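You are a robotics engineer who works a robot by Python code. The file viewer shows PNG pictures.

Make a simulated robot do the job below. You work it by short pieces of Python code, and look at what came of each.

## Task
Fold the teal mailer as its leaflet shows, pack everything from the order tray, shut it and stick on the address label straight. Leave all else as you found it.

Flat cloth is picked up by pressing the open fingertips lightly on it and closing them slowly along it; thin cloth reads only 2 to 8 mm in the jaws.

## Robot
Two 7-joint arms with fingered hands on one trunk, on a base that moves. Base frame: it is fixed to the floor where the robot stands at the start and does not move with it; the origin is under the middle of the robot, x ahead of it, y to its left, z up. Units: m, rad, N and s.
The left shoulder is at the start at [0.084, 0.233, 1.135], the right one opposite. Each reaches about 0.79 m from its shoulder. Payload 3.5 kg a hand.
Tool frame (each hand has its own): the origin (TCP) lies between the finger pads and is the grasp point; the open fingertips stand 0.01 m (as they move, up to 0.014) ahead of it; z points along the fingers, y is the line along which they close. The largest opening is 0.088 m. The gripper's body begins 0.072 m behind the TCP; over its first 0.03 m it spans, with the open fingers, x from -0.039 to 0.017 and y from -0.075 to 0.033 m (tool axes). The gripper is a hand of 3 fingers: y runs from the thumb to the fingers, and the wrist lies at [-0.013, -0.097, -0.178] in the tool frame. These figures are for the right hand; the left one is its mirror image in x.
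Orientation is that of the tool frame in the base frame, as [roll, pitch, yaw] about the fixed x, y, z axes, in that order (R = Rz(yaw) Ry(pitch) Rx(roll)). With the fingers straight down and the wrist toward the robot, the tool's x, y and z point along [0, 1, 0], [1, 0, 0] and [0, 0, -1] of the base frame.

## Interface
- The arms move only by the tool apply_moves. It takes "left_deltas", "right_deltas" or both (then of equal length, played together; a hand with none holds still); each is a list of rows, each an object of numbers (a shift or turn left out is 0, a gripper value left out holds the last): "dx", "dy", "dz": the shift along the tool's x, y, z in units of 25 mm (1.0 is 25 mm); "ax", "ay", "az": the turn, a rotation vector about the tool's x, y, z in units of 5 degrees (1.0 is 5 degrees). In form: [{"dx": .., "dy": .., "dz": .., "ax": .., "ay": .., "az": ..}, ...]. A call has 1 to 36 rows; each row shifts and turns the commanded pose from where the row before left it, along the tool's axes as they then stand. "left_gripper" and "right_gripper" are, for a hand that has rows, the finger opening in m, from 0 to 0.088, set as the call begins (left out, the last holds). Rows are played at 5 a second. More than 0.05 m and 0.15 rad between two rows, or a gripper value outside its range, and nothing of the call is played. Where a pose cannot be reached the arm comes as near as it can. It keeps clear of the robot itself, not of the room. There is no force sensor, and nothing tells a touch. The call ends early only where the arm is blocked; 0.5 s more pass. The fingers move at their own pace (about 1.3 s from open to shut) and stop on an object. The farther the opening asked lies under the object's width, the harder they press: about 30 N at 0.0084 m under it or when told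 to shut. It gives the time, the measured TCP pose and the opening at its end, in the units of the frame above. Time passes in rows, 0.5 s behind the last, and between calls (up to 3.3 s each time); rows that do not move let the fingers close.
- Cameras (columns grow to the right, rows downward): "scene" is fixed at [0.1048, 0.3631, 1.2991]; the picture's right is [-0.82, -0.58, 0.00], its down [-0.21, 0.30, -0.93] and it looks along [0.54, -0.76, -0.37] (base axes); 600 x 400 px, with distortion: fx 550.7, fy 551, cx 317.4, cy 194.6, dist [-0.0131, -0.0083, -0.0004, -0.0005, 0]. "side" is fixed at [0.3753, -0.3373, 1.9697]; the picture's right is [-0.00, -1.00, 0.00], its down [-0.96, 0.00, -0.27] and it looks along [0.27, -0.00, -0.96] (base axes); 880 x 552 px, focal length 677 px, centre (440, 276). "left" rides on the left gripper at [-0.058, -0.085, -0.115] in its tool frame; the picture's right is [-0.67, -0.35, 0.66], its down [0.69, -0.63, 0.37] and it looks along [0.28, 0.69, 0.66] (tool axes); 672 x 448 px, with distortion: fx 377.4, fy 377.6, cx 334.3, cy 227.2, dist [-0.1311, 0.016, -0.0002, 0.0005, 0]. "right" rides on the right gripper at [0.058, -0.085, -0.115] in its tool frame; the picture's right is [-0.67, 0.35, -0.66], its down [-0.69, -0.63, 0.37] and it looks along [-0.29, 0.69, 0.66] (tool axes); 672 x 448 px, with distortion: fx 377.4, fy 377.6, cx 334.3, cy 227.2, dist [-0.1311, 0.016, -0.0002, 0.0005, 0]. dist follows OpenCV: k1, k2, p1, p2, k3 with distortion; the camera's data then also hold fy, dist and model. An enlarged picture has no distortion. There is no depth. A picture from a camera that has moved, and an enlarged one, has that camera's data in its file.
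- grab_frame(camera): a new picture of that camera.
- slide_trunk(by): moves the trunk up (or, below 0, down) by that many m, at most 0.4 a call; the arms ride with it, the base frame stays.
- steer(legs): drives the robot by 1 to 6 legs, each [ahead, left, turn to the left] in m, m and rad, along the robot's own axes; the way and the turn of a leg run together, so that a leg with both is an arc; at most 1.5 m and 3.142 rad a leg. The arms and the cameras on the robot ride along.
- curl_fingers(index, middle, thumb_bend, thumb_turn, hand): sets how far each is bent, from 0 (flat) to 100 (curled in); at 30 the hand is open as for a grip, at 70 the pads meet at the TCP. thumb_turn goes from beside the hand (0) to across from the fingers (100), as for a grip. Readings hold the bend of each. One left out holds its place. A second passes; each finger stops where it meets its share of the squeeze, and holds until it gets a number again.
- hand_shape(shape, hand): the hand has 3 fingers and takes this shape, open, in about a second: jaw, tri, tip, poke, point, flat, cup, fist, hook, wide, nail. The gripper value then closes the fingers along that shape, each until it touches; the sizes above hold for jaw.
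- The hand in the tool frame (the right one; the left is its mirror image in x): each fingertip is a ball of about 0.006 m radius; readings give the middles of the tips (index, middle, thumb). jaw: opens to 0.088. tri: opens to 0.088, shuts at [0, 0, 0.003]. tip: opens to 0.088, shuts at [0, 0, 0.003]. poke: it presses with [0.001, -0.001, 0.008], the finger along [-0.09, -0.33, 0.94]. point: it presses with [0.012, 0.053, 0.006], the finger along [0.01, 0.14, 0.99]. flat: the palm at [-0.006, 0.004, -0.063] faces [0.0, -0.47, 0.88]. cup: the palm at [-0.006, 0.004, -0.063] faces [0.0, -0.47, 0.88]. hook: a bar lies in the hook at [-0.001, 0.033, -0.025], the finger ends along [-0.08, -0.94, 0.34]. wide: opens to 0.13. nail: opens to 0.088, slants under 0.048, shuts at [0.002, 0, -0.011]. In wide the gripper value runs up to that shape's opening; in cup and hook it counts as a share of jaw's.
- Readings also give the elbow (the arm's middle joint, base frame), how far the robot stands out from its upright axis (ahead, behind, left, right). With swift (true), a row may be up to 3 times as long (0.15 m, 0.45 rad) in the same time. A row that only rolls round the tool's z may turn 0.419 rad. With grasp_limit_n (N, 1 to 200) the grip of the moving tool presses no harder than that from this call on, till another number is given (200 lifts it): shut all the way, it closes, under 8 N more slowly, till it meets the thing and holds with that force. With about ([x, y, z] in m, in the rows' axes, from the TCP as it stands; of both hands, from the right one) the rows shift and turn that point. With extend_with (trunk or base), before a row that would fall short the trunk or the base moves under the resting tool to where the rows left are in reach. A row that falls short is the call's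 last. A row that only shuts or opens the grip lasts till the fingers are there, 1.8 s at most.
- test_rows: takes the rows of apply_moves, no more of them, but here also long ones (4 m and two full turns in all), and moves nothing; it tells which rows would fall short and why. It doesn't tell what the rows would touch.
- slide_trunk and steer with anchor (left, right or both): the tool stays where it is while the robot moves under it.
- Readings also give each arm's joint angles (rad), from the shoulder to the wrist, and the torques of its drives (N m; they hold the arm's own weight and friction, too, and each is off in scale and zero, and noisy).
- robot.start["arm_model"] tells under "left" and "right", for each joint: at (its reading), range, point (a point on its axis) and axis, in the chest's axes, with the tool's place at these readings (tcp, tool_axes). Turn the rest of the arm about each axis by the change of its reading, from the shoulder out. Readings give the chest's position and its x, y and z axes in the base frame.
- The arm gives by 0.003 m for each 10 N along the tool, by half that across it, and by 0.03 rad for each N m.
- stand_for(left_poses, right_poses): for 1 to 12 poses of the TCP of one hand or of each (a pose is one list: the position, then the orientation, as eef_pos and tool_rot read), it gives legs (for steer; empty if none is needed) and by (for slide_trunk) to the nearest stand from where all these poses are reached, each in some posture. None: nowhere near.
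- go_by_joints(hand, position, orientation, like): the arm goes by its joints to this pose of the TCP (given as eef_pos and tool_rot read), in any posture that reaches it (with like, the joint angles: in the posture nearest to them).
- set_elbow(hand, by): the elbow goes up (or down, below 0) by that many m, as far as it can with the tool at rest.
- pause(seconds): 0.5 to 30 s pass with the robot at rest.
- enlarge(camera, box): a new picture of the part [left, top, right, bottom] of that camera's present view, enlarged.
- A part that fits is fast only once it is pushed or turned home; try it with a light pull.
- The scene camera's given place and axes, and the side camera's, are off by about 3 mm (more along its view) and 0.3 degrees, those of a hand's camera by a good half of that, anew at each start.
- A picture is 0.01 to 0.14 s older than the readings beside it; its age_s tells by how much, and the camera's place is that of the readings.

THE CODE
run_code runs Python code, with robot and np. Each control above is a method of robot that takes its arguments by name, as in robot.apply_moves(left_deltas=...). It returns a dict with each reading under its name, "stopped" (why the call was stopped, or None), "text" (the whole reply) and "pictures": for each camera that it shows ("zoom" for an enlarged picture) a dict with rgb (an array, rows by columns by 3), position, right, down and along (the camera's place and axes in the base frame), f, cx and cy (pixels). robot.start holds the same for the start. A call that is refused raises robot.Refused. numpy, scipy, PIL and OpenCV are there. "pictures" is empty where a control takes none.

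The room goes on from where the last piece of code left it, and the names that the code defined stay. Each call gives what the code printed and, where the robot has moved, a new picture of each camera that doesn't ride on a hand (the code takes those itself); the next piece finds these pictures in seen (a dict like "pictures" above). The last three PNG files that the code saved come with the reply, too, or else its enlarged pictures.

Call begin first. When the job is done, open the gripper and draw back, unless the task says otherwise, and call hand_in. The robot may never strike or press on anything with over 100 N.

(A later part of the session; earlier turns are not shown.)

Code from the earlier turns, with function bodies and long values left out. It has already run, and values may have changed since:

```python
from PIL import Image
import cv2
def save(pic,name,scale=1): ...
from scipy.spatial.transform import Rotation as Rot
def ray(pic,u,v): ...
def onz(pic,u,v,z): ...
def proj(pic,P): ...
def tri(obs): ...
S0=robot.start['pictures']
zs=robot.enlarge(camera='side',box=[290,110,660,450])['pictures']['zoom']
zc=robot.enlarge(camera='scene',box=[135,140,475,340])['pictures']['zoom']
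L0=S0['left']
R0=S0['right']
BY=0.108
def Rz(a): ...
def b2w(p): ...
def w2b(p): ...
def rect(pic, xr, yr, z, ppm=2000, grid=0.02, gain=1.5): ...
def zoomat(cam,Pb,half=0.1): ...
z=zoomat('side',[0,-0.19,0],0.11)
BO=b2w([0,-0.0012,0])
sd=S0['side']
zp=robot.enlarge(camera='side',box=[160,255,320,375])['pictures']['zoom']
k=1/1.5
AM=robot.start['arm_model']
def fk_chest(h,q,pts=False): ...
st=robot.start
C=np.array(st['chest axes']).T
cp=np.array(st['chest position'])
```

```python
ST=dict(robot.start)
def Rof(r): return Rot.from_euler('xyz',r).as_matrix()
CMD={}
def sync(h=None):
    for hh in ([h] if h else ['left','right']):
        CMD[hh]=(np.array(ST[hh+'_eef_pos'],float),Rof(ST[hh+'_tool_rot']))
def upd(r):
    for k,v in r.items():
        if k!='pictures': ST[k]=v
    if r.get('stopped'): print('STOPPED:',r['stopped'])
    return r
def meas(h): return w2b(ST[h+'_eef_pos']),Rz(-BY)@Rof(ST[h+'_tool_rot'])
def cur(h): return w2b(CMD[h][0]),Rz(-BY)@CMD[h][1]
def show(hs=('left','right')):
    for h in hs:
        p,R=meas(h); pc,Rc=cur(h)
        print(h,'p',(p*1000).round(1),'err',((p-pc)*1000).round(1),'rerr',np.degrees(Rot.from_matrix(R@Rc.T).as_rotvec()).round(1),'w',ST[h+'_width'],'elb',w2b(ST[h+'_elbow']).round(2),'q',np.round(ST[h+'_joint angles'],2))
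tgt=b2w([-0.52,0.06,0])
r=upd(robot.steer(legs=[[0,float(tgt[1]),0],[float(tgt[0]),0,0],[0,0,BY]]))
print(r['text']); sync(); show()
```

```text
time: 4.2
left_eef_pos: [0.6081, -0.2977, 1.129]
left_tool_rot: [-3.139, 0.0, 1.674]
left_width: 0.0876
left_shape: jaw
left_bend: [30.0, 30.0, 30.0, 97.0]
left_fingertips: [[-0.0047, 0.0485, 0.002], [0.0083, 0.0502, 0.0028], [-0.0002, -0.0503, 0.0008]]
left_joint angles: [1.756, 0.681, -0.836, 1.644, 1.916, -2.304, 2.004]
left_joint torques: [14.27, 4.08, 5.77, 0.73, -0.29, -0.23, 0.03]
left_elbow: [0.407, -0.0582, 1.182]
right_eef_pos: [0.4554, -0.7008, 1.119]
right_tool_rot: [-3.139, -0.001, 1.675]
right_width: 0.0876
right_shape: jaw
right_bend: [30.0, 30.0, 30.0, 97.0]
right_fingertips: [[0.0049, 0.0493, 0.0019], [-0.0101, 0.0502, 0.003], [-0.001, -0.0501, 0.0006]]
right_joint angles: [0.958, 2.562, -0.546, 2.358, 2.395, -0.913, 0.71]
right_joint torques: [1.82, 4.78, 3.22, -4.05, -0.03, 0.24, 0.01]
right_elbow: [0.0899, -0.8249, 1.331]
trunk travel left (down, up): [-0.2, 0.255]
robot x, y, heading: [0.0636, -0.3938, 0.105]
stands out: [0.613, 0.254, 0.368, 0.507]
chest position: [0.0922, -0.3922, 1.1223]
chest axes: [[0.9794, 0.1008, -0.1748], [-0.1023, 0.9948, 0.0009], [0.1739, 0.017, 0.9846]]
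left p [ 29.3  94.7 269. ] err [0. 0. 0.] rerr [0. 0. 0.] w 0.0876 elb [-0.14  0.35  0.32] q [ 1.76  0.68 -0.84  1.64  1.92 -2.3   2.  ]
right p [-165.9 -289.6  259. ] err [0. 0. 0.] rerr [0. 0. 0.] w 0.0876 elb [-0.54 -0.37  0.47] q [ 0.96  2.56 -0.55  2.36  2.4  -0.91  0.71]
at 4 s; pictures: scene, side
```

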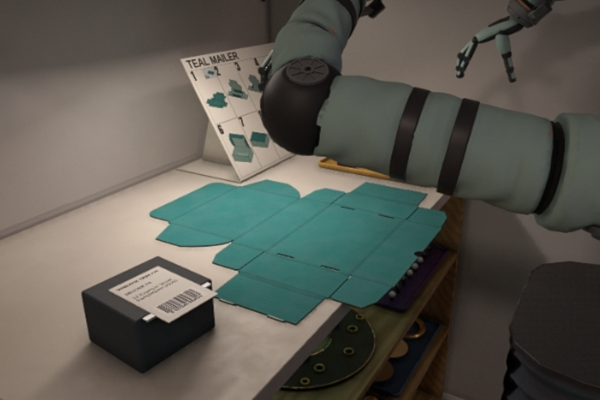

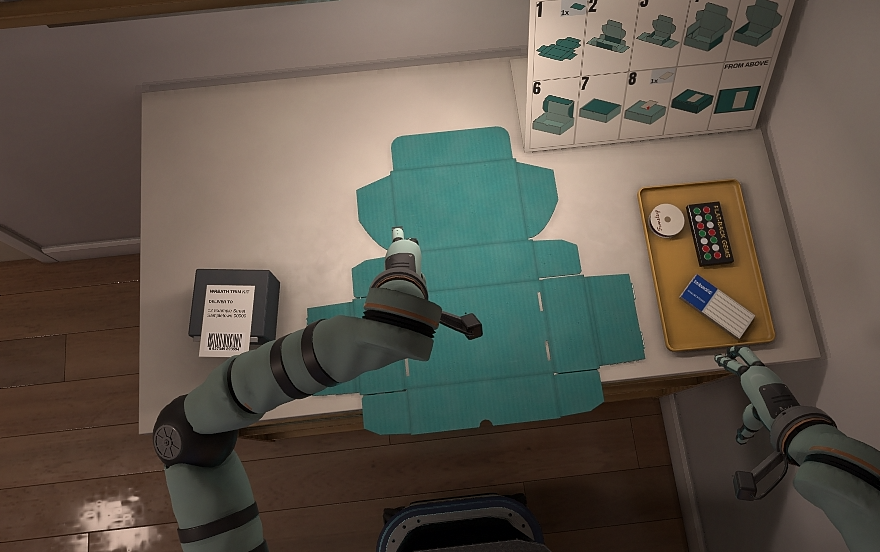

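```python
def zoomw(cam,Pw,half=0.1):
    pic=S0[cam] if cam in('side','scene') else robot.grab_frame(camera=cam)['pictures'][cam]
    uv=proj(pic,Pw)[0]; d=np.linalg.norm(np.array(Pw)-pic['position']); h=half*pic['f']/d
    H,W=pic['rgb'].shape[:2]
    box=[max(0,uv[0]-h*W/H),max(0,uv[1]-h),min(W,uv[0]+h*W/H),min(H,uv[1]+h)]
    return robot.enlarge(camera=cam,box=[int(b) for b in box])['pictures']['zoom']
def toolrect(pic,h,ppm=2500,gain=1.8,x=0):
    p=np.array(ST[h+'_eef_pos']);R=Rof(ST[h+'_tool_rot'])
    ys=np.arange(0.09,-0.11,-1/ppm); zs_=np.arange(-0.15,0.03,1/ppm)
    Z,Y=np.meshgrid(zs_,ys,indexing='ij')
    P=np.stack([np.full(Z.size,x),Y.ravel(),Z.ravel()],1)@R.T+p
    uv=proj(pic,P).astype(np.float32)
    im=cv2.remap(np.asarray(pic['rgb']).astype(np.uint8),uv[:,0].reshape(Z.shape),uv[:,1].reshape(Z.shape),cv2.INTER_CUBIC)
    im=np.clip(im.astype(float)*gain,0,255).astype(np.uint8).copy()
    for z in np.arange(-0.14,0.03,0.02):
        r=int(round((z+0.15)*ppm)); cv2.putText(im,'%d'%round(z*1000),(0,r+4),0,0.35,(255,255,0),1)
        for y in np.arange(-0.1,0.09,0.02):
            c=int(round((0.09-y)*ppm)); cv2.circle(im,(c,r),1,(255,255,0),-1)
    for y in np.arange(-0.1,0.09,0.02):
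        c=int(round((0.09-y)*ppm)); cv2.putText(im,'%d'%round(y*1000),(c-10,10),0,0.35,(255,255,0),1)
    return im
def rows_to(h,poses,step=0.02,astep=0.12):
    # poses: list of (p,R) in box frame -> rows
    p,R=cur(h); out=[]
    for p1,R1 in poses:
        p1=np.array(p1,float); R1=R if R1 is None else R1
        rv=Rot.from_matrix(R.T@R1).as_rotvec()
        n=max(1,int(np.ceil(np.linalg.norm(p1-p)/step-1e-9)),int(np.ceil(np.linalg.norm(rv)/astep-1e-9)))
        for i in range(1,n+1): out.append((p+(p1-p)*i/n,R@Rot.from_rotvec(rv*i/n).as_matrix()))
        p,R=p1,R1
    return out
def deltas(h,seq,start=None):
    p,R=start or cur(h); rows=[]
    for p1,R1 in seq:
        d=R.T@(p1-p)/0.025; a=np.degrees(Rot.from_matrix(R.T@R1).as_rotvec())/5
        rows.append(dict(dx=float(d[0]),dy=float(d[1]),dz=float(d[2]),ax=float(a[0]),ay=float(a[1]),az=float(a[2]))); p,R=p1,R1
    return rows
def resample(h,seq,n):
    full=[cur(h)]+list(seq); m=len(seq); out=[]
    for i in range(1,n+1):
        t=i*m/n; j=min(int(np.floor(t+1e-9)),m-1); f=t-j
        (p0,R0_),(p1,R1)=full[j],full[j+1]
        out.append((p0+(p1-p0)*f,R0_@Rot.from_rotvec(Rot.from_matrix(R0_.T@R1).as_rotvec()*f).as_matrix()))
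    return out
def play(L=None,R=None,gl=None,gr=None,**kw):
    seqs={h:s for h,s in (('left',L),('right',R)) if s}
    n=max(len(s) for s in seqs.values())
    for h in seqs:
        if len(seqs[h])!=n: seqs[h]=resample(h,seqs[h],n)
    for i in range(0,n,36):
        a=dict(kw)
        for h,s in seqs.items(): a[h+'_deltas']=deltas(h,s[i:i+36])
        if i==0:
            if gl is not None: a['left_gripper']=gl
            if gr is not None: a['right_gripper']=gr
        r=upd(robot.apply_moves(**a))
        for h,s in seqs.items():
            p,Rr=s[min(i+35,n-1)]; CMD[h]=(b2w(p),Rz(BY)@Rr)
        if r.get('stopped'):
            print(r['text'][:400]); [sync(h) for h in seqs]; return False
    return True
def mv(h,*poses,g=None,step=0.02,astep=0.12,**kw):
    s=rows_to(h,poses,step,astep)
    return play(L=s,gl=g,**kw) if h=='left' else play(R=s,gr=g,**kw)
def grip(h,g,n=1,**kw):
    s=[cur(h)]*n
    return play(L=s,gl=g,**kw) if h=='left' else play(R=s,gr=g,**kw)
DOWN=np.array([[0,1,0],[1,0,0],[0,0,-1.]]).T
def E(s,*a): return Rot.from_euler(s,a if len(a)>1 else a[0],degrees=True).as_matrix()
def ori(yaw=0,pitch=0,roll=0):
    # yaw about vertical; pitch>0: fingers tip forward (tool z toward +x before yaw); roll about the heading
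    return E('z',yaw)@E('x',roll)@E('y',-pitch)@DOWN
ims=[]
def prof():
    z=zoomw('scene',np.array(ST['right_eef_pos'])+[-0.01,0,0.06],0.11); ims.append(toolrect(z,'right')); print(ST['right_shape'],ST['right_bend'],ST['right_fingertips'],ST['right_width'])
mv('right',([-0.15,-0.26,0.22],ori(15)))
prof(); grip('right',0.0); prof()
for s in ['poke','point','wide','nail']:
    upd(robot.hand_shape(shape=s,hand='right')); prof()
grip('right',0.04); prof(); grip('right',0.0); prof()
upd(robot.hand_shape(shape='flat',hand='right')); prof()
Image.fromarray(np.vstack([np.hstack(ims[i:i+3]) for i in (0,3,6)])).save('a.png'); show()
```

```text
jaw [30.0, 30.0, 30.0, 97.0] [[0.0049, 0.0493, 0.0019], [-0.0101, 0.0502, 0.003], [-0.001, -0.0501, 0.0006]] 0.0876
jaw [70.0, 71.0, 70.0, 100.0] [[0.0056, 0.0029, 0.0028], [-0.0096, 0.0023, 0.003], [0.0004, -0.0059, 0.0038]] 0.0
poke [68.0, 91.0, 100.0, 92.0] [[0.0016, 0.0035, 0.0037], [-0.0076, -0.0034, -0.0374], [0.0092, 0.001, -0.0309]] 0.0
point [27.0, 98.0, 98.0, 59.0] [[0.0122, 0.0542, 0.0], [-0.0078, -0.0063, -0.046], [0.0165, 0.0282, -0.0235]] 0.0
wide [14.0, 20.0, 0.0, 83.0] [[0.0048, 0.0697, -0.0113], [-0.0083, 0.0657, -0.007], [0.0016, -0.0668, -0.0096]] 0.1079
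nail [29.0, 91.0, 29.0, 97.0] [[-0.0003, 0.0512, 0.0014], [-0.0083, -0.0022, -0.0367], [0.0018, -0.0509, 0.0005]] 0.0835
nail [59.0, 93.0, 38.0, 100.0] [[0.0006, 0.0257, -0.0096], [-0.0073, -0.0027, -0.0384], [-0.0004, -0.0274, -0.0111]] 0.0411
nail [76.0, 93.0, 55.0, 100.0] [[0.0031, 0.0025, -0.011], [-0.0074, -0.0032, -0.0407], [0.0013, -0.005, -0.0112]] 0.0
flat [2.0, 5.0, 35.0, 25.0] [[0.0075, 0.0792, -0.0177], [-0.01, 0.0833, -0.0111], [0.0369, 0.046, -0.039]] 0.0808
left p [ 28.   93.2 267.8] err [-1.4 -1.5 -1.2] rerr [-0.  -0.1  0. ] w 0.0876 elb [-0.14  0.35  0.32] q [ 1.76  0.68 -0.84  1.65  1.92 -2.3   2.  ]
right p [-151.4 -259.4  221.4] err [-1.4  0.6  1.4] rerr [-0.  -0.2 -0.1] w 0.0808 elb [-0.5  -0.42  0.43] q [ 1.05  2.31 -0.62  2.4   2.23 -0.92  0.65]
at 19 s; pictures: scene, side, a.png
```

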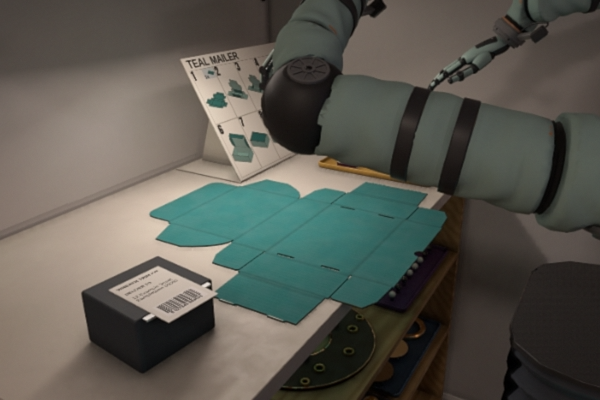

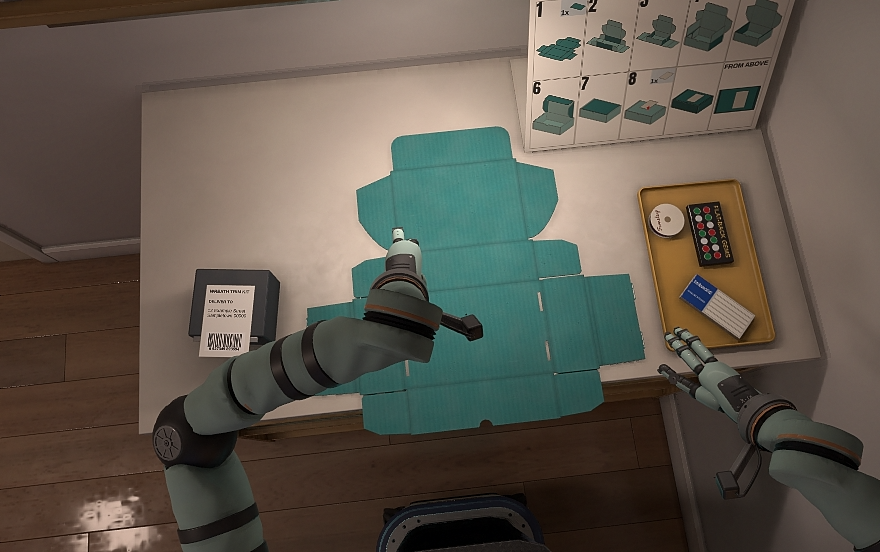

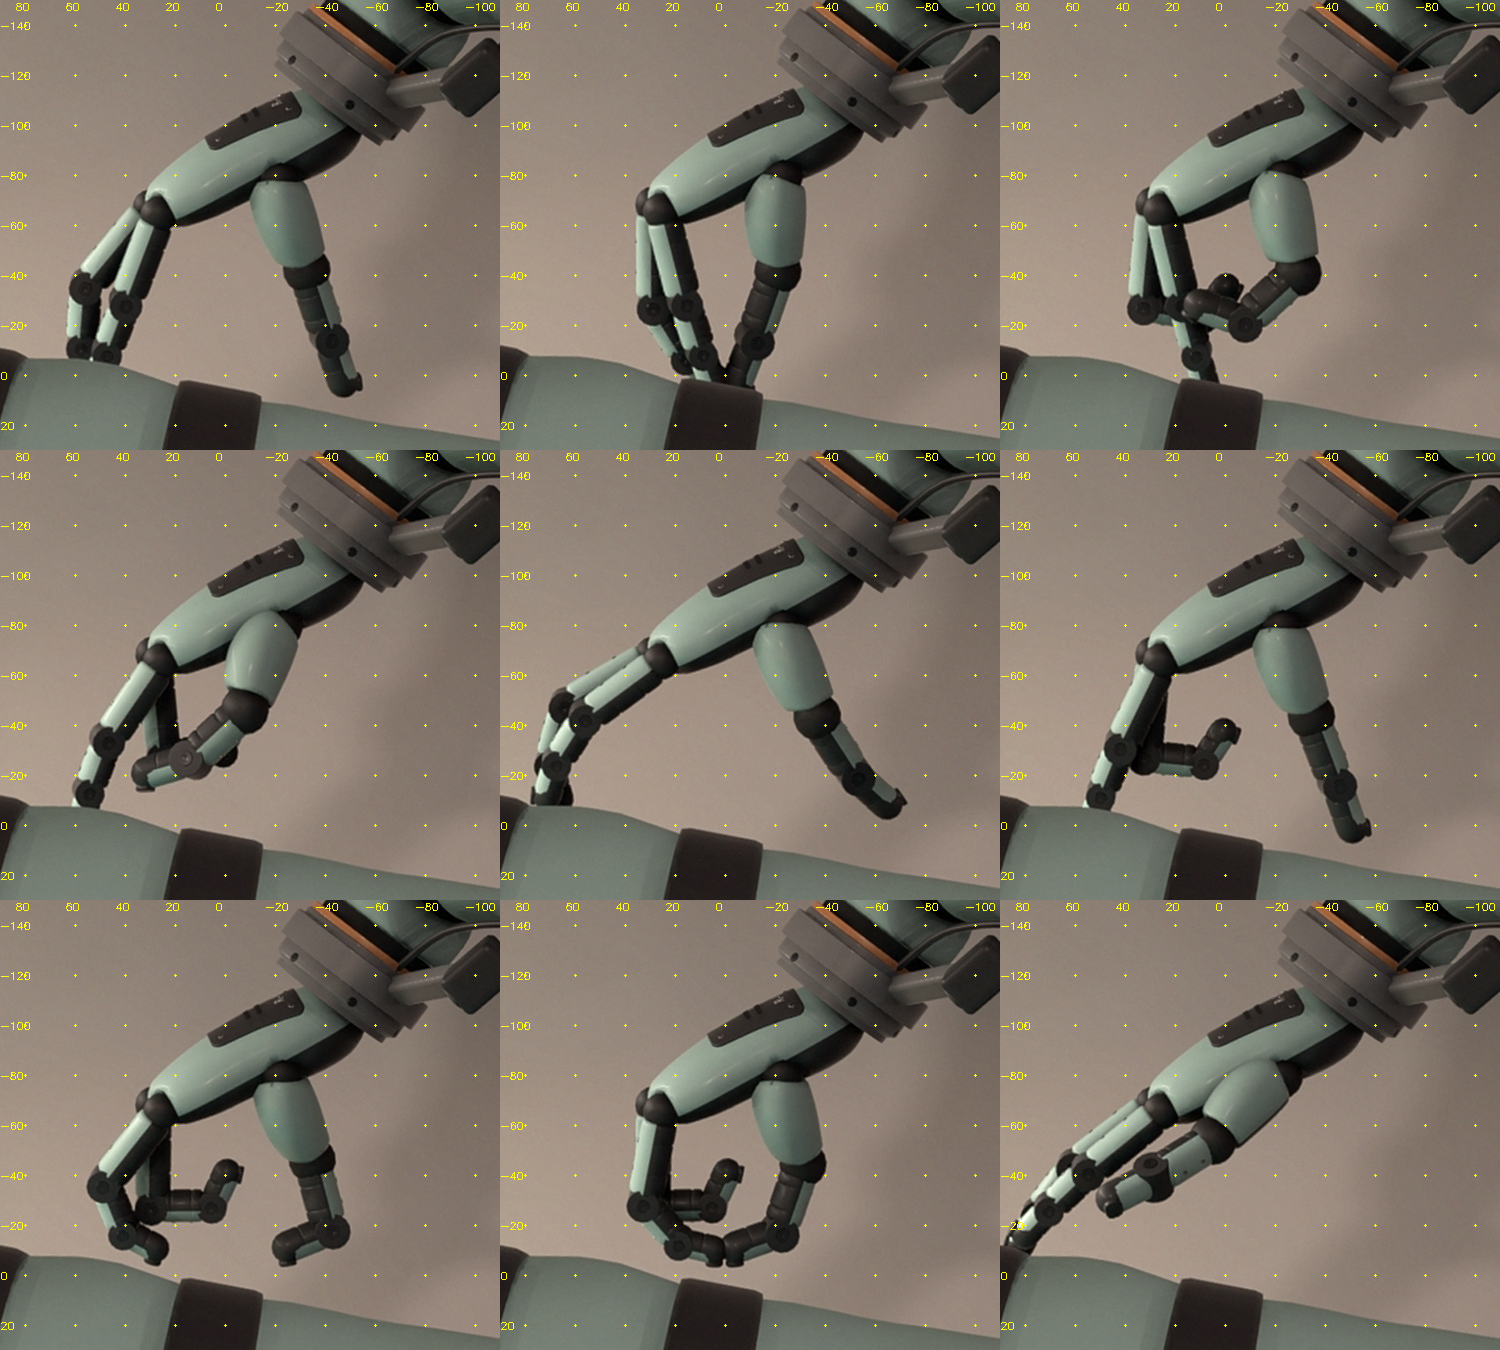

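```python
upd(robot.hand_shape(shape='jaw',hand='right'))
def chest(): 
    return Rz(-BY)@np.array(ST['chest axes']).T, w2b(ST['chest position'])
def fkb(h,q,dc=(0,0,0)):
    C,cp=chest(); cp=cp+np.array(dc); p,R,P,A=fk_chest(h,q,True)
    return C@p+cp,C@R,P@C.T+cp,A@C.T
def ik(h,p,R,q0,dc=(0,0,0),it=60):
    rg=np.array(AM[h]['range']); q=np.array(q0,float)
    for i in range(it):
        pp,RR,P,A=fkb(h,q,dc)
        e=np.r_[np.array(p)-pp,0.25*Rot.from_matrix(R@RR.T).as_rotvec()]
        if np.linalg.norm(e)<2e-4: break
        J=np.vstack([np.cross(A,pp-P).T,0.25*A.T])
        dq=J.T@np.linalg.solve(J@J.T+4e-4*np.eye(6),e)
        m=np.abs(dq).max(); dq*=min(1,0.4/m)
        q=np.clip(q+dq,rg[:,0]+0.02,rg[:,1]-0.02)
    return q,np.linalg.norm(e),P
def sols(h,p,R,dc=(0,0,0),n=24):
    rg=np.array(AM[h]['range']); rs=np.random.RandomState(0); out=[]
    for i in range(n):
        q,e,P=ik(h,p,R,rs.uniform(rg[:,0],rg[:,1]),dc)
        if e<1e-3: out.append((q,P,np.minimum(q-rg[:,0],rg[:,1]-q).min()))
    out.sort(key=lambda t:t[1][3][2])
    for q,P,m in out[::max(1,len(out)//7)]: print('  q',q.round(2),'elb',P[3].round(2),'wr',P[5].round(2),'m %.2f'%m)
    return out
print(chest())
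for dc in [(-0.06,0,0.12)]:
    print('L hold'); sols('left',[0,0.05,0.01],ori(-70),dc)
    print('R front0'); sols('right',[-0.137,-0.05,0.0],ori(35,60),dc)
    print('R front1'); sols('right',[-0.06,-0.05,0.055],ori(0,0)@E('y',0),dc)
```

```text
(array([[ 0.9848,  0.0056,  0.1738],
       [-0.0054,  1.    , -0.002 ],
       [-0.1738,  0.0011,  0.9848]]), array([-0.4958,  0.0558,  0.2615]))
L hold
  q [ 0.92 -0.08  0.02  1.04  0.99 -1.61 -0.46] elb [-0.3   0.23  0.17] wr [-0.02  0.15  0.19] m 0.32
  q [ 0.99 -0.33  0.51  1.04  0.63 -1.71 -0.67] elb [-0.31  0.17  0.18] wr [-0.02  0.15  0.19] m 0.07
  q [ 0.97  0.18 -0.46  1.04  1.31 -1.37 -0.33] elb [-0.27  0.29  0.18] wr [-0.02  0.15  0.19] m 0.58
  q [ 1.01 -0.36  0.6   1.05  0.57 -1.72 -0.71] elb [-0.31  0.16  0.19] wr [-0.02  0.15  0.19] m 0.04
  q [ 1.11  0.36 -0.87  1.05  1.56 -1.11 -0.29] elb [-0.24  0.32  0.22] wr [-0.02  0.15  0.19] m 0.76
  q [ 1.19  0.42 -1.06  1.06  1.68 -0.98 -0.29] elb [-0.23  0.33  0.24] wr [-0.02  0.15  0.19] m 0.82
  q [ 1.2   0.43 -1.09  1.06  1.7  -0.95 -0.3 ] elb [-0.23  0.33  0.25] wr [-0.02  0.15  0.19] m 0.83
  q [ 1.78  0.35 -2.31  1.05 -2.83 -0.39 -1.34] elb [-0.19  0.27  0.38] wr [-0.02  0.15  0.19] m 0.03
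  q [ 1.81  0.31 -2.4   1.05  0.34  0.41  1.45] elb [-0.19  0.26  0.39] wr [-0.02  0.15  0.19] m 0.16
R front0
  q [-0.09  0.06 -0.11  1.68  2.26 -0.69 -1.88] elb [-0.57 -0.2   0.08] wr [-0.3  -0.18  0.01] m 0.47
  q [-0.07 -0.29  0.24  1.68  1.95 -1.11 -1.6 ] elb [-0.56 -0.1   0.09] wr [-0.3  -0.18  0.  ] m 0.11
  q [-0.04 -0.38  0.35  1.68 -1.92  1.23  0.91] elb [-0.55 -0.08  0.09] wr [-0.3  -0.18  0.01] m 0.02
  q [ 0.05  0.5  -0.56  1.69 -2.78 -0.44 -2.93] elb [-0.53 -0.31  0.1 ] wr [-0.3  -0.18  0.01] m 0.07
  q [ 0.18  0.66 -0.79  1.69  0.69  0.57 -0.49] elb [-0.49 -0.35  0.12] wr [-0.3  -0.18  0.  ] m 0.82
  q [ 0.32  0.77 -1.01  1.7   0.95  0.75 -0.73] elb [-0.45 -0.37  0.15] wr [-0.3  -0.18  0.01] m 0.81
  q [ 0.96  0.84 -1.91  1.71 -0.98 -1.51  2.94] elb [-0.31 -0.36  0.23] wr [-0.3  -0.18  0.01] m 0.06
R front1
  q [ 0.52  0.02 -0.24  1.85  2.4   1.89  2.9 ] elb [-0.39 -0.17  0.1 ] wr [-0.16 -0.06  0.23] m 0.11
  q [ 0.48 -0.38  0.07  1.84  2.2   1.73  2.57] elb [-0.42 -0.06  0.12] wr [-0.16 -0.06  0.23] m 0.02
  q [ 0.48 -0.38  0.07  1.84  0.12 -1.73  0.49] elb [-0.42 -0.06  0.12] wr [-0.16 -0.06  0.23] m 0.02
  q [ 0.48 -0.38  0.07  1.84  0.12 -1.73  0.49] elb [-0.42 -0.06  0.12] wr [-0.16 -0.06  0.23] m 0.02
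  q [ 0.48 -0.38  0.07  1.84  0.12 -1.73  0.49] elb [-0.42 -0.06  0.12] wr [-0.16 -0.06  0.23] m 0.02
  q [ 0.62  0.3  -0.47  1.85  0.69 -1.9   1.28] elb [-0.36 -0.24  0.12] wr [-0.16 -0.06  0.23] m 0.66
  q [ 0.63  0.33 -0.49  1.85  0.71 -1.89  1.31] elb [-0.35 -0.25  0.13] wr [-0.16 -0.06  0.23] m 0.66
  q [ 0.65  0.37 -0.54  1.86  2.68  1.88 -2.98] elb [-0.34 -0.26  0.13] wr [-0.16 -0.06  0.23] m 0.02
  q [ 0.65  0.37 -0.54  1.86  2.68  1.88 -2.98] elb [-0.34 -0.26  0.13] wr [-0.16 -0.06  0.23] m 0.02
  q [ 0.84  0.61 -0.82  1.87  0.9  -1.78  1.63] elb [-0.3  -0.31  0.19] wr [-0.16 -0.06  0.23] m 0.65
  q [ 0.98  0.72 -1.02  1.87  0.95 -1.68  1.76] elb [-0.28 -0.32  0.23] wr [-0.16 -0.06  0.23] m 0.64
at 20 s; pictures: scene, side
```

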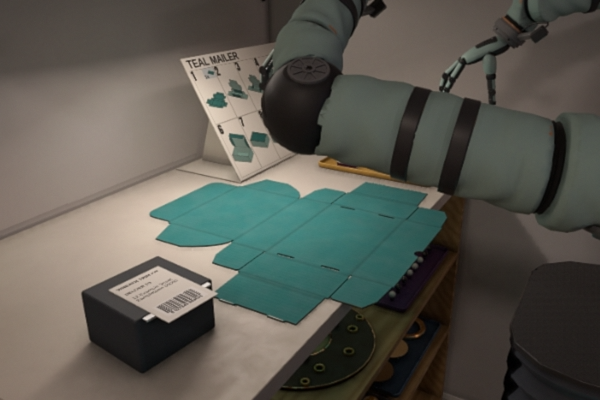

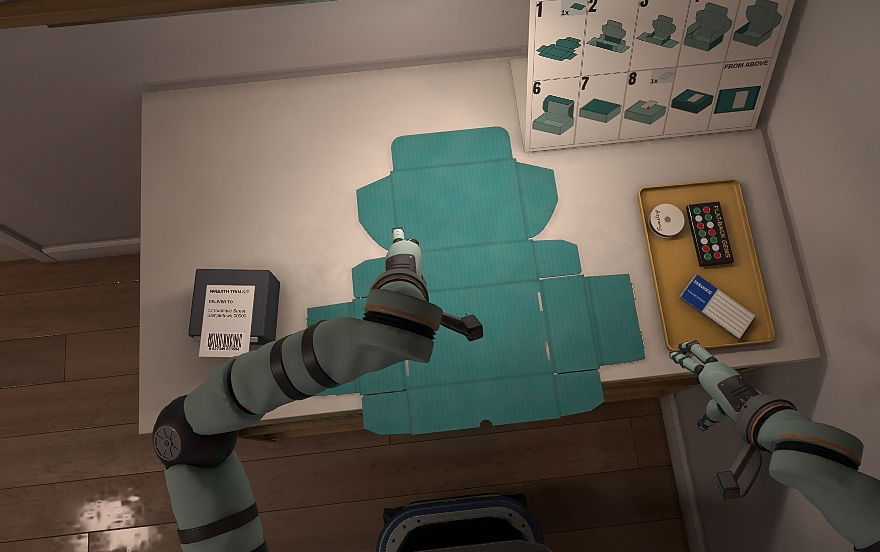

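```python
upd(robot.slide_trunk(by=0.14)); upd(robot.steer(legs=[[-0.03,0,0]])); sync(); show(); print(chest())
def test(h,seq):
    out=[]
    s=seq
    if len(s)>36: s=resample(h,seq,36)
    r=robot.test_rows(**{h+'_deltas':deltas(h,s)}); print(r['text'][:500])
def sim(h,seq,q=None,every=0):
    q=np.array(ST[h+'_joint angles']) if q is None else q; rg=np.array(AM[h]['range']); worst=9;we=0;m6=9
    for i,(p,R) in enumerate(seq):
        q,e,P=ik(h,p,R,q); worst=min(worst,np.minimum(q-rg[:,0],rg[:,1]-q).min()); we=max(we,e); m6=min(m6,abs(q[5]))
        if every and i%every==0: print('   ',i,q.round(2),P[3].round(2))
    print(h,'sim end q',q.round(2),'elb',P[3].round(2),'wr',P[5].round(2),'margin %.2f err %.4f min|q6| %.2f'%(worst,we,m6)); return q
s=rows_to('left',[([-0.01,0.055,0.10],ori(-85))]); sim('left',s); test('left',s)
```

```text
left p [ -6.2  95.3 410.2] err [0. 0. 0.] rerr [0. 0. 0.] w 0.0876 elb [-0.23  0.36  0.53] q [ 1.83  0.72 -1.21  1.48  1.85 -1.82  1.72]
right p [-185.9 -259.   362.7] err [0. 0. 0.] rerr [0. 0. 0.] w 0.0878 elb [-0.52 -0.45  0.55] q [ 0.54  2.06 -0.23  2.27  2.09 -1.04  0.79]
(array([[ 0.9994,  0.0056,  0.0347],
       [-0.0056,  1.    , -0.0008],
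       [-0.0347,  0.0007,  0.9994]]), array([-0.5708,  0.0562,  0.4058]))
left sim end q [ 1.14  0.37 -0.95  0.98  1.93 -1.28 -0.53] elb [-0.24  0.32  0.3 ] wr [-0.01  0.15  0.28] margin 0.77 err 0.0001 min|q6| 1.20
every row is in reach
left fingertips at the last pose, as now bent (base frame): [[0.58, -0.391, 0.958], [0.594, -0.389, 0.957], [0.566, -0.293, 0.959]]
at 24 s; pictures: scene, side
```

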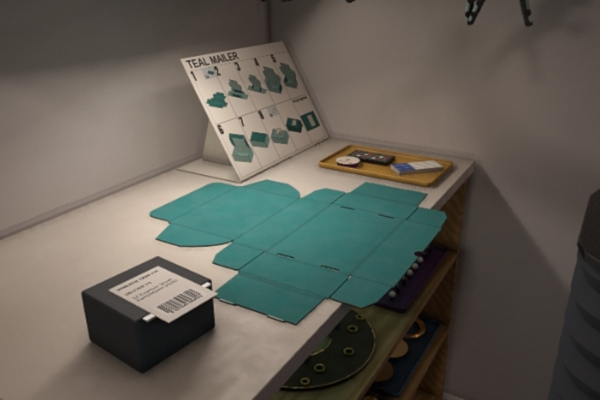

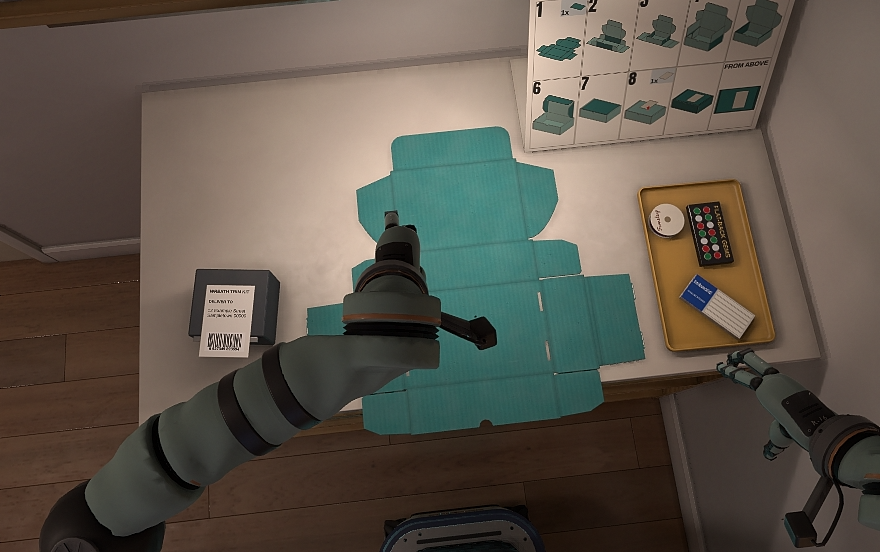

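```python
upd(robot.set_elbow(hand='right',by=-0.15)); show(['right'])
sR=rows_to('right',[([-0.2,-0.10,0.08],ori(20,45))],0.03); sim('right',sR)
play(L=rows_to('left',[([-0.01,0.055,0.04],ori(-85))],0.03),R=sR); show()
def cam(c,name=None,scale=1,gain=1.3):
    p=robot.grab_frame(camera=c)['pictures'][c]
    if name:
        im=Image.fromarray(np.clip(np.asarray(p['rgb'])*float(gain),0,255).astype(np.uint8))
        if scale!=1: im=im.resize((int(im.width*scale),int(im.height*scale)),Image.LANCZOS)
        im.save(name)
    return p
def both(name='a.png',gain=1.3):
    l=cam('left');r=cam('right')
    Image.fromarray(np.clip(np.hstack([l['rgb'],r['rgb']])*float(gain),0,255).astype(np.uint8)).save(name); return l,r
l,r=both()
```

```text
right p [-182.9 -259.5  362.5] err [ 3.1 -0.5 -0.2] rerr [ 0.1  0.3 -0. ] w 0.0878 elb [-0.51 -0.47  0.52] q [ 1.96  1.96 -1.6   2.32  2.02 -1.23  0.88]
right sim end q [ 1.15  0.93 -2.28  2.25 -0.3  -1.95  2.88] elb [-0.29 -0.37  0.33] wr [-0.38 -0.18  0.14] margin 0.02 err 0.0937 min|q6| 0.78
left p [ -3.   81.1 298.6] err [  7.   26.1 258.6] rerr [-0.   0.3 58.9] w 0.0876 elb [-0.22  0.38  0.43] q [ 1.51  0.73 -1.1   1.6   1.6  -1.48  1.2 ]
right p [-185.2 -215.2  285.2] err [  14.8 -115.2  205.2] rerr [-9.9 31.5 -3.7] w 0.0877 elb [-0.5  -0.4   0.62] q [ 0.05  2.38 -0.15  2.52  0.76 -0.38  1.76]
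at 30 s; pictures: scene, side, a.png
```

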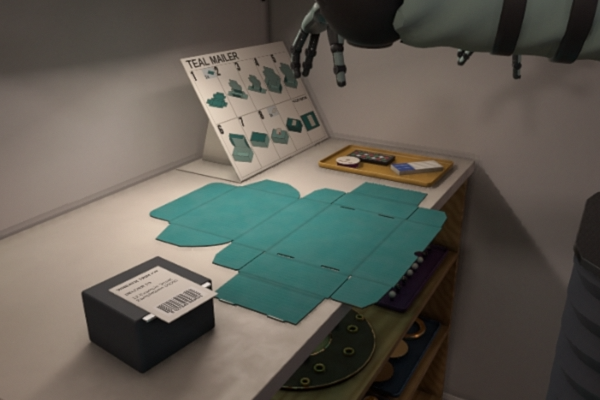

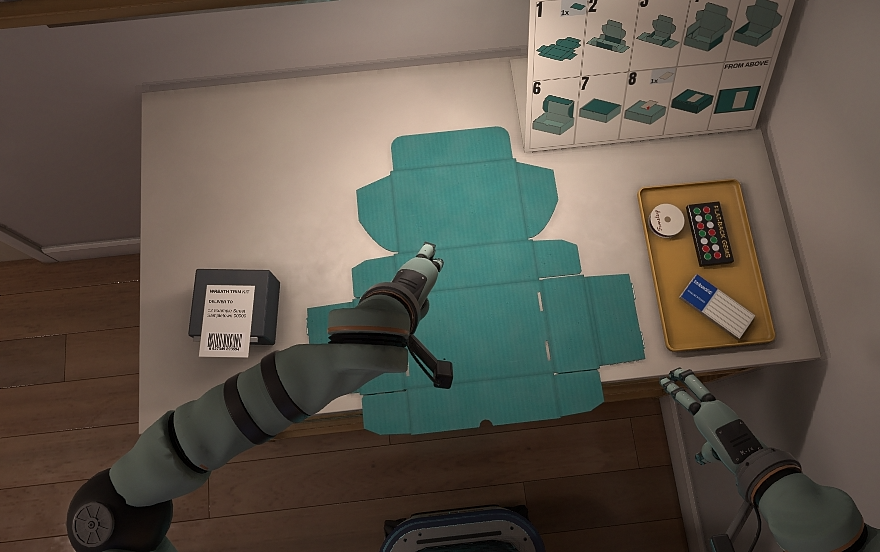

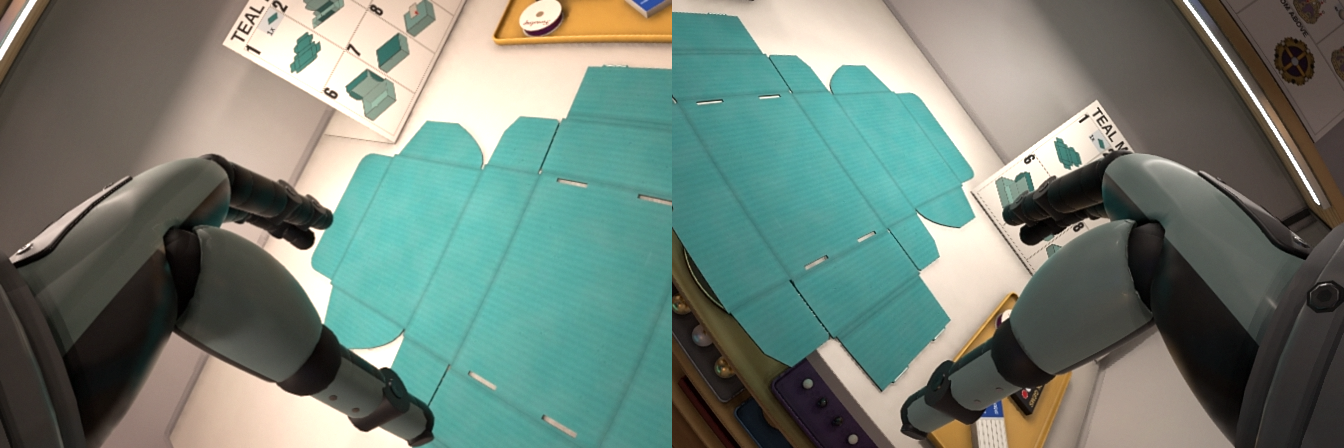

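```python
print(ST['text'][:300]); print([k for k in ST])
sync()
_play=play
def play(L=None,R=None,gl=None,gr=None,**kw):
    seqs={h:s for h,s in (('left',L),('right',R)) if s}
    n=max(len(s) for s in seqs.values())
    for h in seqs:
        if len(seqs[h])!=n: seqs[h]=resample(h,seqs[h],n)
    for i in range(0,n,36):
        a=dict(kw)
        for h,s in seqs.items(): a[h+'_deltas']=deltas(h,s[i:i+36])
        if i==0:
            if gl is not None: a['left_gripper']=gl
            if gr is not None: a['right_gripper']=gr
        r=upd(robot.apply_moves(**a))
        for h,s in seqs.items():
            p,Rr=s[min(i+35,n-1)]; CMD[h]=(b2w(p),Rz(BY)@Rr)
        bad=any(np.linalg.norm(meas(h)[0]-cur(h)[0])>0.015 for h in seqs)
        if r.get('stopped') or bad or 'short' in r['text']:
            print('ENDED:',[l for l in r['text'].split('\n') if not l.startswith(('left_','right_','chest','trunk','robot x','stands'))]); show(list(seqs)); [sync(h) for h in seqs]
            raise RuntimeError('move ended early')
    return True
o=sols('right',[-0.17,-0.16,0.16],ori(20,10))
```

```text
time: 30.2
left_eef_pos: [0.5774, -0.3147, 1.1586]
left_tool_rot: [-3.139, 0.005, 1.223]
left_width: 0.0876
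left_shape: jaw
left_bend: [30.0, 30.0, 30.0, 97.0]
left_fingertips: [[-0.0047, 0.0485, 0.002], [0.0083, 0.0502, 0.0028], [-0.0002, -0.0503, 0.0008]]
left_joint angles: [1.513, 0.728, -1.101, 
['stopped', 'text', 'time', 'left_eef_pos', 'left_tool_rot', 'left_width', 'left_shape', 'left_bend', 'left_fingertips', 'left_joint angles', 'left_joint torques', 'left_elbow', 'right_eef_pos', 'right_tool_rot', 'right_width', 'right_shape', 'right_bend', 'right_fingertips', 'right_joint angles', 'right_joint torques', 'right_elbow', 'trunk travel left (down, up)', 'robot x, y, heading', 'stands out', 'chest position', 'chest axes', 'pictures', 'arm_model', "right joints allow a turn about the tool's z of", 'right hand out of reach, approached as far as the arm can', "left joints allow a turn about the tool's z of"]
  q [ 0.16 -0.1   0.23  2.43  1.1  -2.25  0.41] elb [-0.47 -0.16  0.1 ] wr [-0.28 -0.22  0.32] m 0.08
  q [0.12 0.15 0.1  2.43 2.84 2.1  2.29] elb [-0.48 -0.23  0.1 ] wr [-0.28 -0.22  0.32] m 0.02
  q [0.12 0.15 0.1  2.43 2.84 2.1  2.29] elb [-0.48 -0.23  0.1 ] wr [-0.28 -0.22  0.32] m 0.02
  q [ 0.22 -0.3   0.35  2.44  1.04 -2.33  0.25] elb [-0.45 -0.1   0.12] wr [-0.28 -0.22  0.32] m 0.08
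  q [ 0.26 -0.38  0.41  2.44  1.   -2.36  0.18] elb [-0.45 -0.08  0.13] wr [-0.28 -0.22  0.32] m 0.02
  q [ 0.26 -0.38  0.41  2.44  2.38  2.36  1.56] elb [-0.45 -0.08  0.13] wr [-0.28 -0.22  0.32] m 0.02
  q [ 0.12  0.58 -0.09  2.43  1.13 -1.8   0.81] elb [-0.48 -0.34  0.15] wr [-0.28 -0.22  0.32] m 0.08
  q [ 0.14  0.77 -0.18  2.43  1.1  -1.65  0.91] elb [-0.47 -0.39  0.18] wr [-0.28 -0.22  0.32] m 0.08
  q [ 0.16  0.85 -0.23  2.43  1.08 -1.58  0.96] elb [-0.47 -0.4   0.2 ] wr [-0.28 -0.22  0.32] m 0.08
  q [ 1.13  1.51 -1.49  2.47  0.64 -0.97  1.67] elb [-0.39 -0.46  0.43] wr [-0.28 -0.22  0.32] m 0.04
at 30 s; pictures: none, as the robot has not moved
```

```python
def gj(h,p,R,like=None):
    a=dict(hand=h,position=[float(x) for x in b2w(p)],orientation=[float(x) for x in Rot.from_matrix(Rz(BY)@R).as_euler('xyz')])
    if like is not None: a['like']=[float(x) for x in like]
    r=upd(robot.go_by_joints(**a)); CMD[h]=(b2w(p),Rz(BY)@R); show([h])
    if np.linalg.norm(meas(h)[0]-cur(h)[0])>0.01: print(r['text']); sync(h); raise RuntimeError('gj')
q,e,P=ik('right',[-0.10,-0.16,0.14],ori(20,10),[0.4,0.5,-0.3,2.1,1.1,-1.7,0.8]); print(q,e,P[3])
gj('right',[-0.10,-0.16,0.14],ori(20,10),q)
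mv('left',([-0.01,0.055,0.04],ori(-85)),step=0.03); show()
sR=rows_to('right',[([-0.19,-0.09,0.06],ori(20,45)),([-0.18,-0.07,0.0],ori(20,55))],0.03); sim('right',sR,every=3); test('right',sR)
```

```text
[ 0.2695  0.6045 -0.1759  2.1568  1.0492 -1.6014  0.7101] 5.697305087821243e-06 [-0.4312 -0.3452  0.162 ]
right p [ -98.7 -159.5  140.5] err [1.3 0.5 0.5] rerr [ 0.1  0.3 -0. ] w 0.0877 elb [-0.43 -0.35  0.17] q [ 0.27  0.65 -0.2   2.17  1.05 -1.58  0.74]
left p [-11.3  59.8  38.5] err [-1.3  4.8 -1.5] rerr [ 0.2  0.2 -0.1] w 0.0876 elb [-0.24  0.32  0.27] q [ 1.07  0.33 -0.97  0.91  1.89 -1.2  -0.64]
right p [-100.4 -161.6  140.1] err [-0.4 -1.6  0.1] rerr [ 0.1  0.3 -0.2] w 0.0877 elb [-0.43 -0.36  0.17] q [ 0.27  0.65 -0.2   2.17  1.05 -1.58  0.74]
    0 [ 0.15  0.59 -0.21  2.22  0.87 -1.4   0.65] [-0.47 -0.34  0.15]
    3 [-0.21  0.44 -0.3   2.25  0.37 -0.74  0.37] [-0.58 -0.3   0.13]
    6 [-0.38  0.3  -0.38  2.03  0.02 -0.04  0.13] [-0.64 -0.26  0.13]
right sim end q [-0.34  0.22 -0.39  1.76 -0.09  0.31  0.01] elb [-0.62 -0.24  0.12] wr [-0.36 -0.15  0.02] margin 0.24 err 0.0001 min|q6| 0.04
every row is in reach
right fingertips at the last pose, as now bent (base frame): [[0.442, -0.466, 0.899], [0.45, -0.478, 0.898], [0.393, -0.496, 0.818]]
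at 35 s; pictures: scene, side
```

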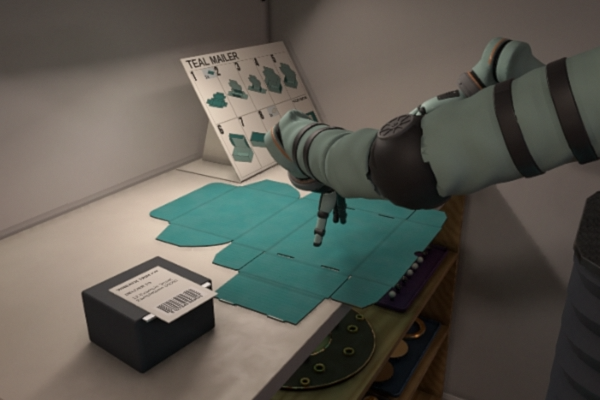

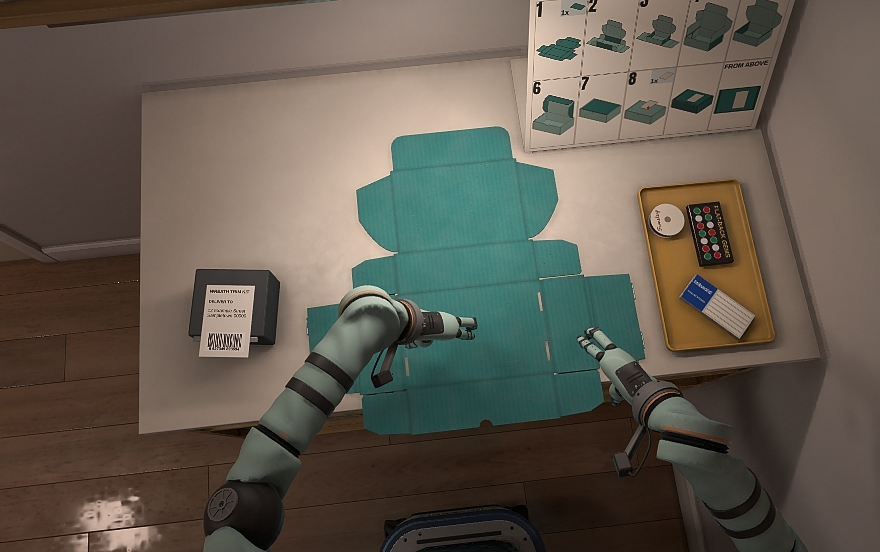

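```python
def fix(h,f=0.6):
    p,R=CMD[h]; pm=np.array(ST[h+'_eef_pos']); Rm=Rof(ST[h+'_tool_rot'])
    CMD[h]=(p+f*(pm-p),Rot.from_rotvec(f*Rot.from_matrix(Rm@R.T).as_rotvec()).as_matrix()@R)
def tips(h):
    p,R=meas(h); return np.array(ST[h+'_fingertips'])@R.T+p
fix('left',0.8)
for z in [0.03,0.024,0.018,0.015,0.013,0.012,0.011,0.010,0.009,0.008]:
    mv('left',([-0.01,0.055,z],ori(-85)))
    print(z,((meas('left')[0]-cur('left')[0])*1000).round(1),(tips('left')[:,2]*1000).round(1),ST['left_bend'],ST['left_fingertips'][2],ST['left_joint torques'])
l=cam('left','a.png')
```

```text
0.03 [-0.2 -0.3 -0.9] [27.1 26.4 28.3] [30.0, 30.0, 30.0, 97.0] [-0.0002, -0.0503, 0.0008] [14.57, 3.61, 4.52, 3.6, 0.17, 0.18, 0.08]
0.024 [ 0.   1.7 -0.9] [21.1 20.4 22.3] [30.0, 30.0, 30.0, 97.0] [-0.0002, -0.0503, 0.0008] [14.8, 2.69, 4.34, 3.85, 0.2, 0.22, 0.06]
0.018 [-0.1 -0.4 -0.8] [15.2 14.5 16.4] [30.0, 30.0, 30.0, 97.0] [-0.0002, -0.0503, 0.0008] [14.93, 3.42, 4.18, 3.28, 0.2, 0.25, 0.07]
0.015 [ 0.5 -0.3  0.6] [13.6 12.9 14.8] [30.0, 30.0, 30.0, 97.0] [-0.0002, -0.0503, 0.0008] [14.53, 2.38, 4.01, 3.19, 0.17, 0.19, -0.02]
0.013 [ 0.3 -0.2 -0.8] [10.2  9.5 11.4] [30.0, 30.0, 30.0, 97.0] [-0.0002, -0.0503, 0.0008] [14.14, 2.68, 4.2, 3.58, 0.22, 0.11, 0.01]
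0.012 [ 0.4 -0.6  0.1] [10.2  9.5 11.2] [30.0, 30.0, 30.0, 97.0] [-0.0002, -0.0503, 0.0008] [13.51, 1.58, 3.92, 3.4, 0.13, 0.15, -0.02]
0.011 [0.1 0.1 1.3] [10.4  9.8 11.3] [30.0, 30.0, 30.0, 97.0] [-0.0002, -0.0503, 0.0008] [13.48, 2.0, 3.78, 2.43, -0.02, 0.12, 0.07]
0.01 [ 0.  -0.1  1.9] [10.2  9.6 10.7] [30.0, 30.0, 30.0, 97.0] [-0.0002, -0.0503, 0.0008] [12.09, 2.08, 2.67, 2.52, -0.13, -0.04, -0.03]
0.009 [-0.1 -0.2  3.1] [10.5  8.9 10.9] [30.0, 30.0, 30.0, 97.0] [-0.0002, -0.0503, 0.0008] [11.36, 1.62, 2.11, 2.3, -0.28, -0.04, -0.03]
0.008 [-0.2 -0.2  3.8] [10.3  9.9 10.4] [30.0, 30.0, 30.0, 97.0] [-0.0002, -0.0503, 0.0008] [10.56, 1.31, 1.9, 1.91, -0.49, -0.13, 0.04]
at 41 s; pictures: scene, side, a.png
```

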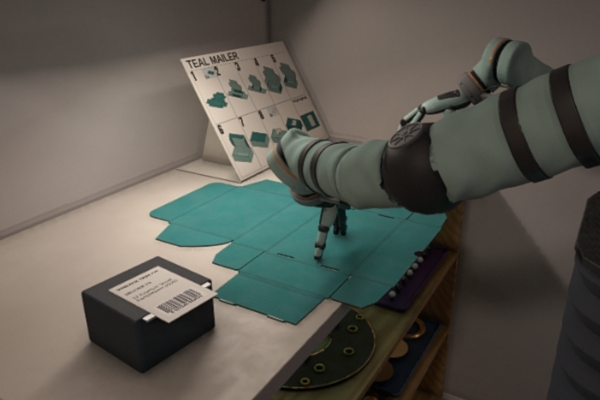

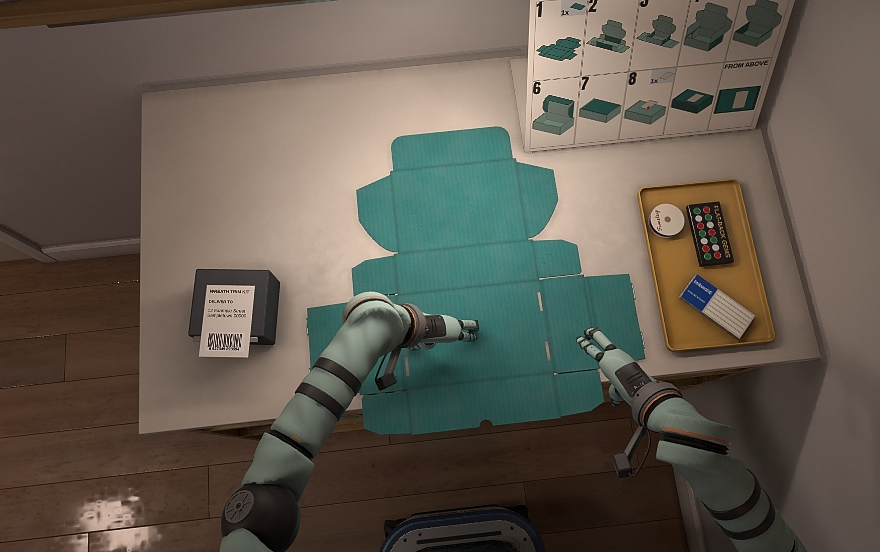

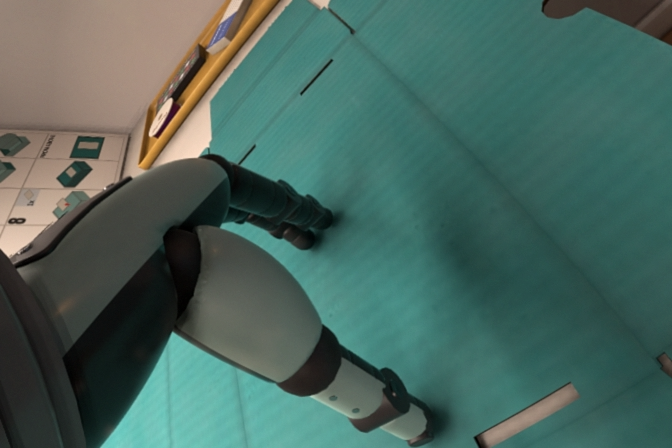

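```python
upd(robot.hand_shape(shape='nail',hand='right')); grip('right',0.044); print(ST['right_fingertips'])
TH=np.array(ST['right_fingertips'][2])
def tp(tip,R,off): return (np.array(tip,float)-R@np.array(off),R)
def front_tip(th,y,r=0.058,o=0.0075):
    t=np.radians(th); return np.array([-0.079,y,0.002])+r*np.array([-np.cos(t),0,np.sin(t)])+o*np.array([-np.sin(t),0,-np.cos(t)])
s=rows_to('right',[tp([-0.18,-0.075,0.06],ori(10,35),TH),tp([-0.18,-0.075,-0.011],ori(10,35),TH),tp([-0.137,-0.075,-0.011],ori(10,35),TH)]+[tp(front_tip(t,-0.075),ori(10,35-t/6),TH) for t in range(0,121,10)])
sim('right',s,every=5)
mv('right',tp([-0.18,-0.075,0.06],ori(10,35),TH),tp([-0.175,-0.075,-0.011],ori(10,35),TH)); show(); print(tips('right'))
both();
```

```text
[[-0.0002, 0.0279, -0.011], [-0.0082, -0.0032, -0.0398], [0.0011, -0.029, -0.0112]]
    0 [ 0.21  0.59 -0.23  2.19  0.89 -1.48  0.71] [-0.45 -0.34  0.16]
    5 [-0.13  0.3  -0.43  2.2   0.04 -0.91  0.66] [-0.56 -0.26  0.11]
    10 [-0.24  0.18 -0.43  1.92 -0.37 -0.47  0.69] [-0.59 -0.22  0.11]
    15 [-0.08  0.21 -0.43  1.88 -0.22 -0.61  0.7 ] [-0.54 -0.23  0.1 ]
    20 [ 0.08  0.23 -0.41  1.96  0.13 -1.02  0.69] [-0.49 -0.24  0.11]
    25 [ 0.3   0.21 -0.34  1.79  0.36 -1.23  0.68] [-0.42 -0.23  0.12]
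right sim end q [ 0.33  0.2  -0.33  1.74  0.38 -1.25  0.67] elb [-0.41 -0.23  0.13] wr [-0.16 -0.11  0.2 ] margin 0.27 err 0.0002 min|q6| 0.47
left p [-10.3  54.9  11.1] err [-0.3 -0.1  3.1] rerr [-0.8 -0.7 -0.1] w 0.0881 elb [-0.25  0.3   0.26] q [ 1.05  0.26 -0.94  0.77  1.88 -1.16 -0.78]
right p [-145.6  -69.6   -2. ] err [-0.5  1.2  1.5] rerr [ 0.1  0.3 -0. ] w 0.0443 elb [-0.59 -0.22  0.11] q [-0.23  0.18 -0.43  1.92 -0.35 -0.48  0.68]
[[-0.1291 -0.067   0.0229]
 [-0.169  -0.0822  0.0289]
 [-0.1755 -0.0742 -0.0089]]
at 46 s; pictures: scene, side, a.png
```

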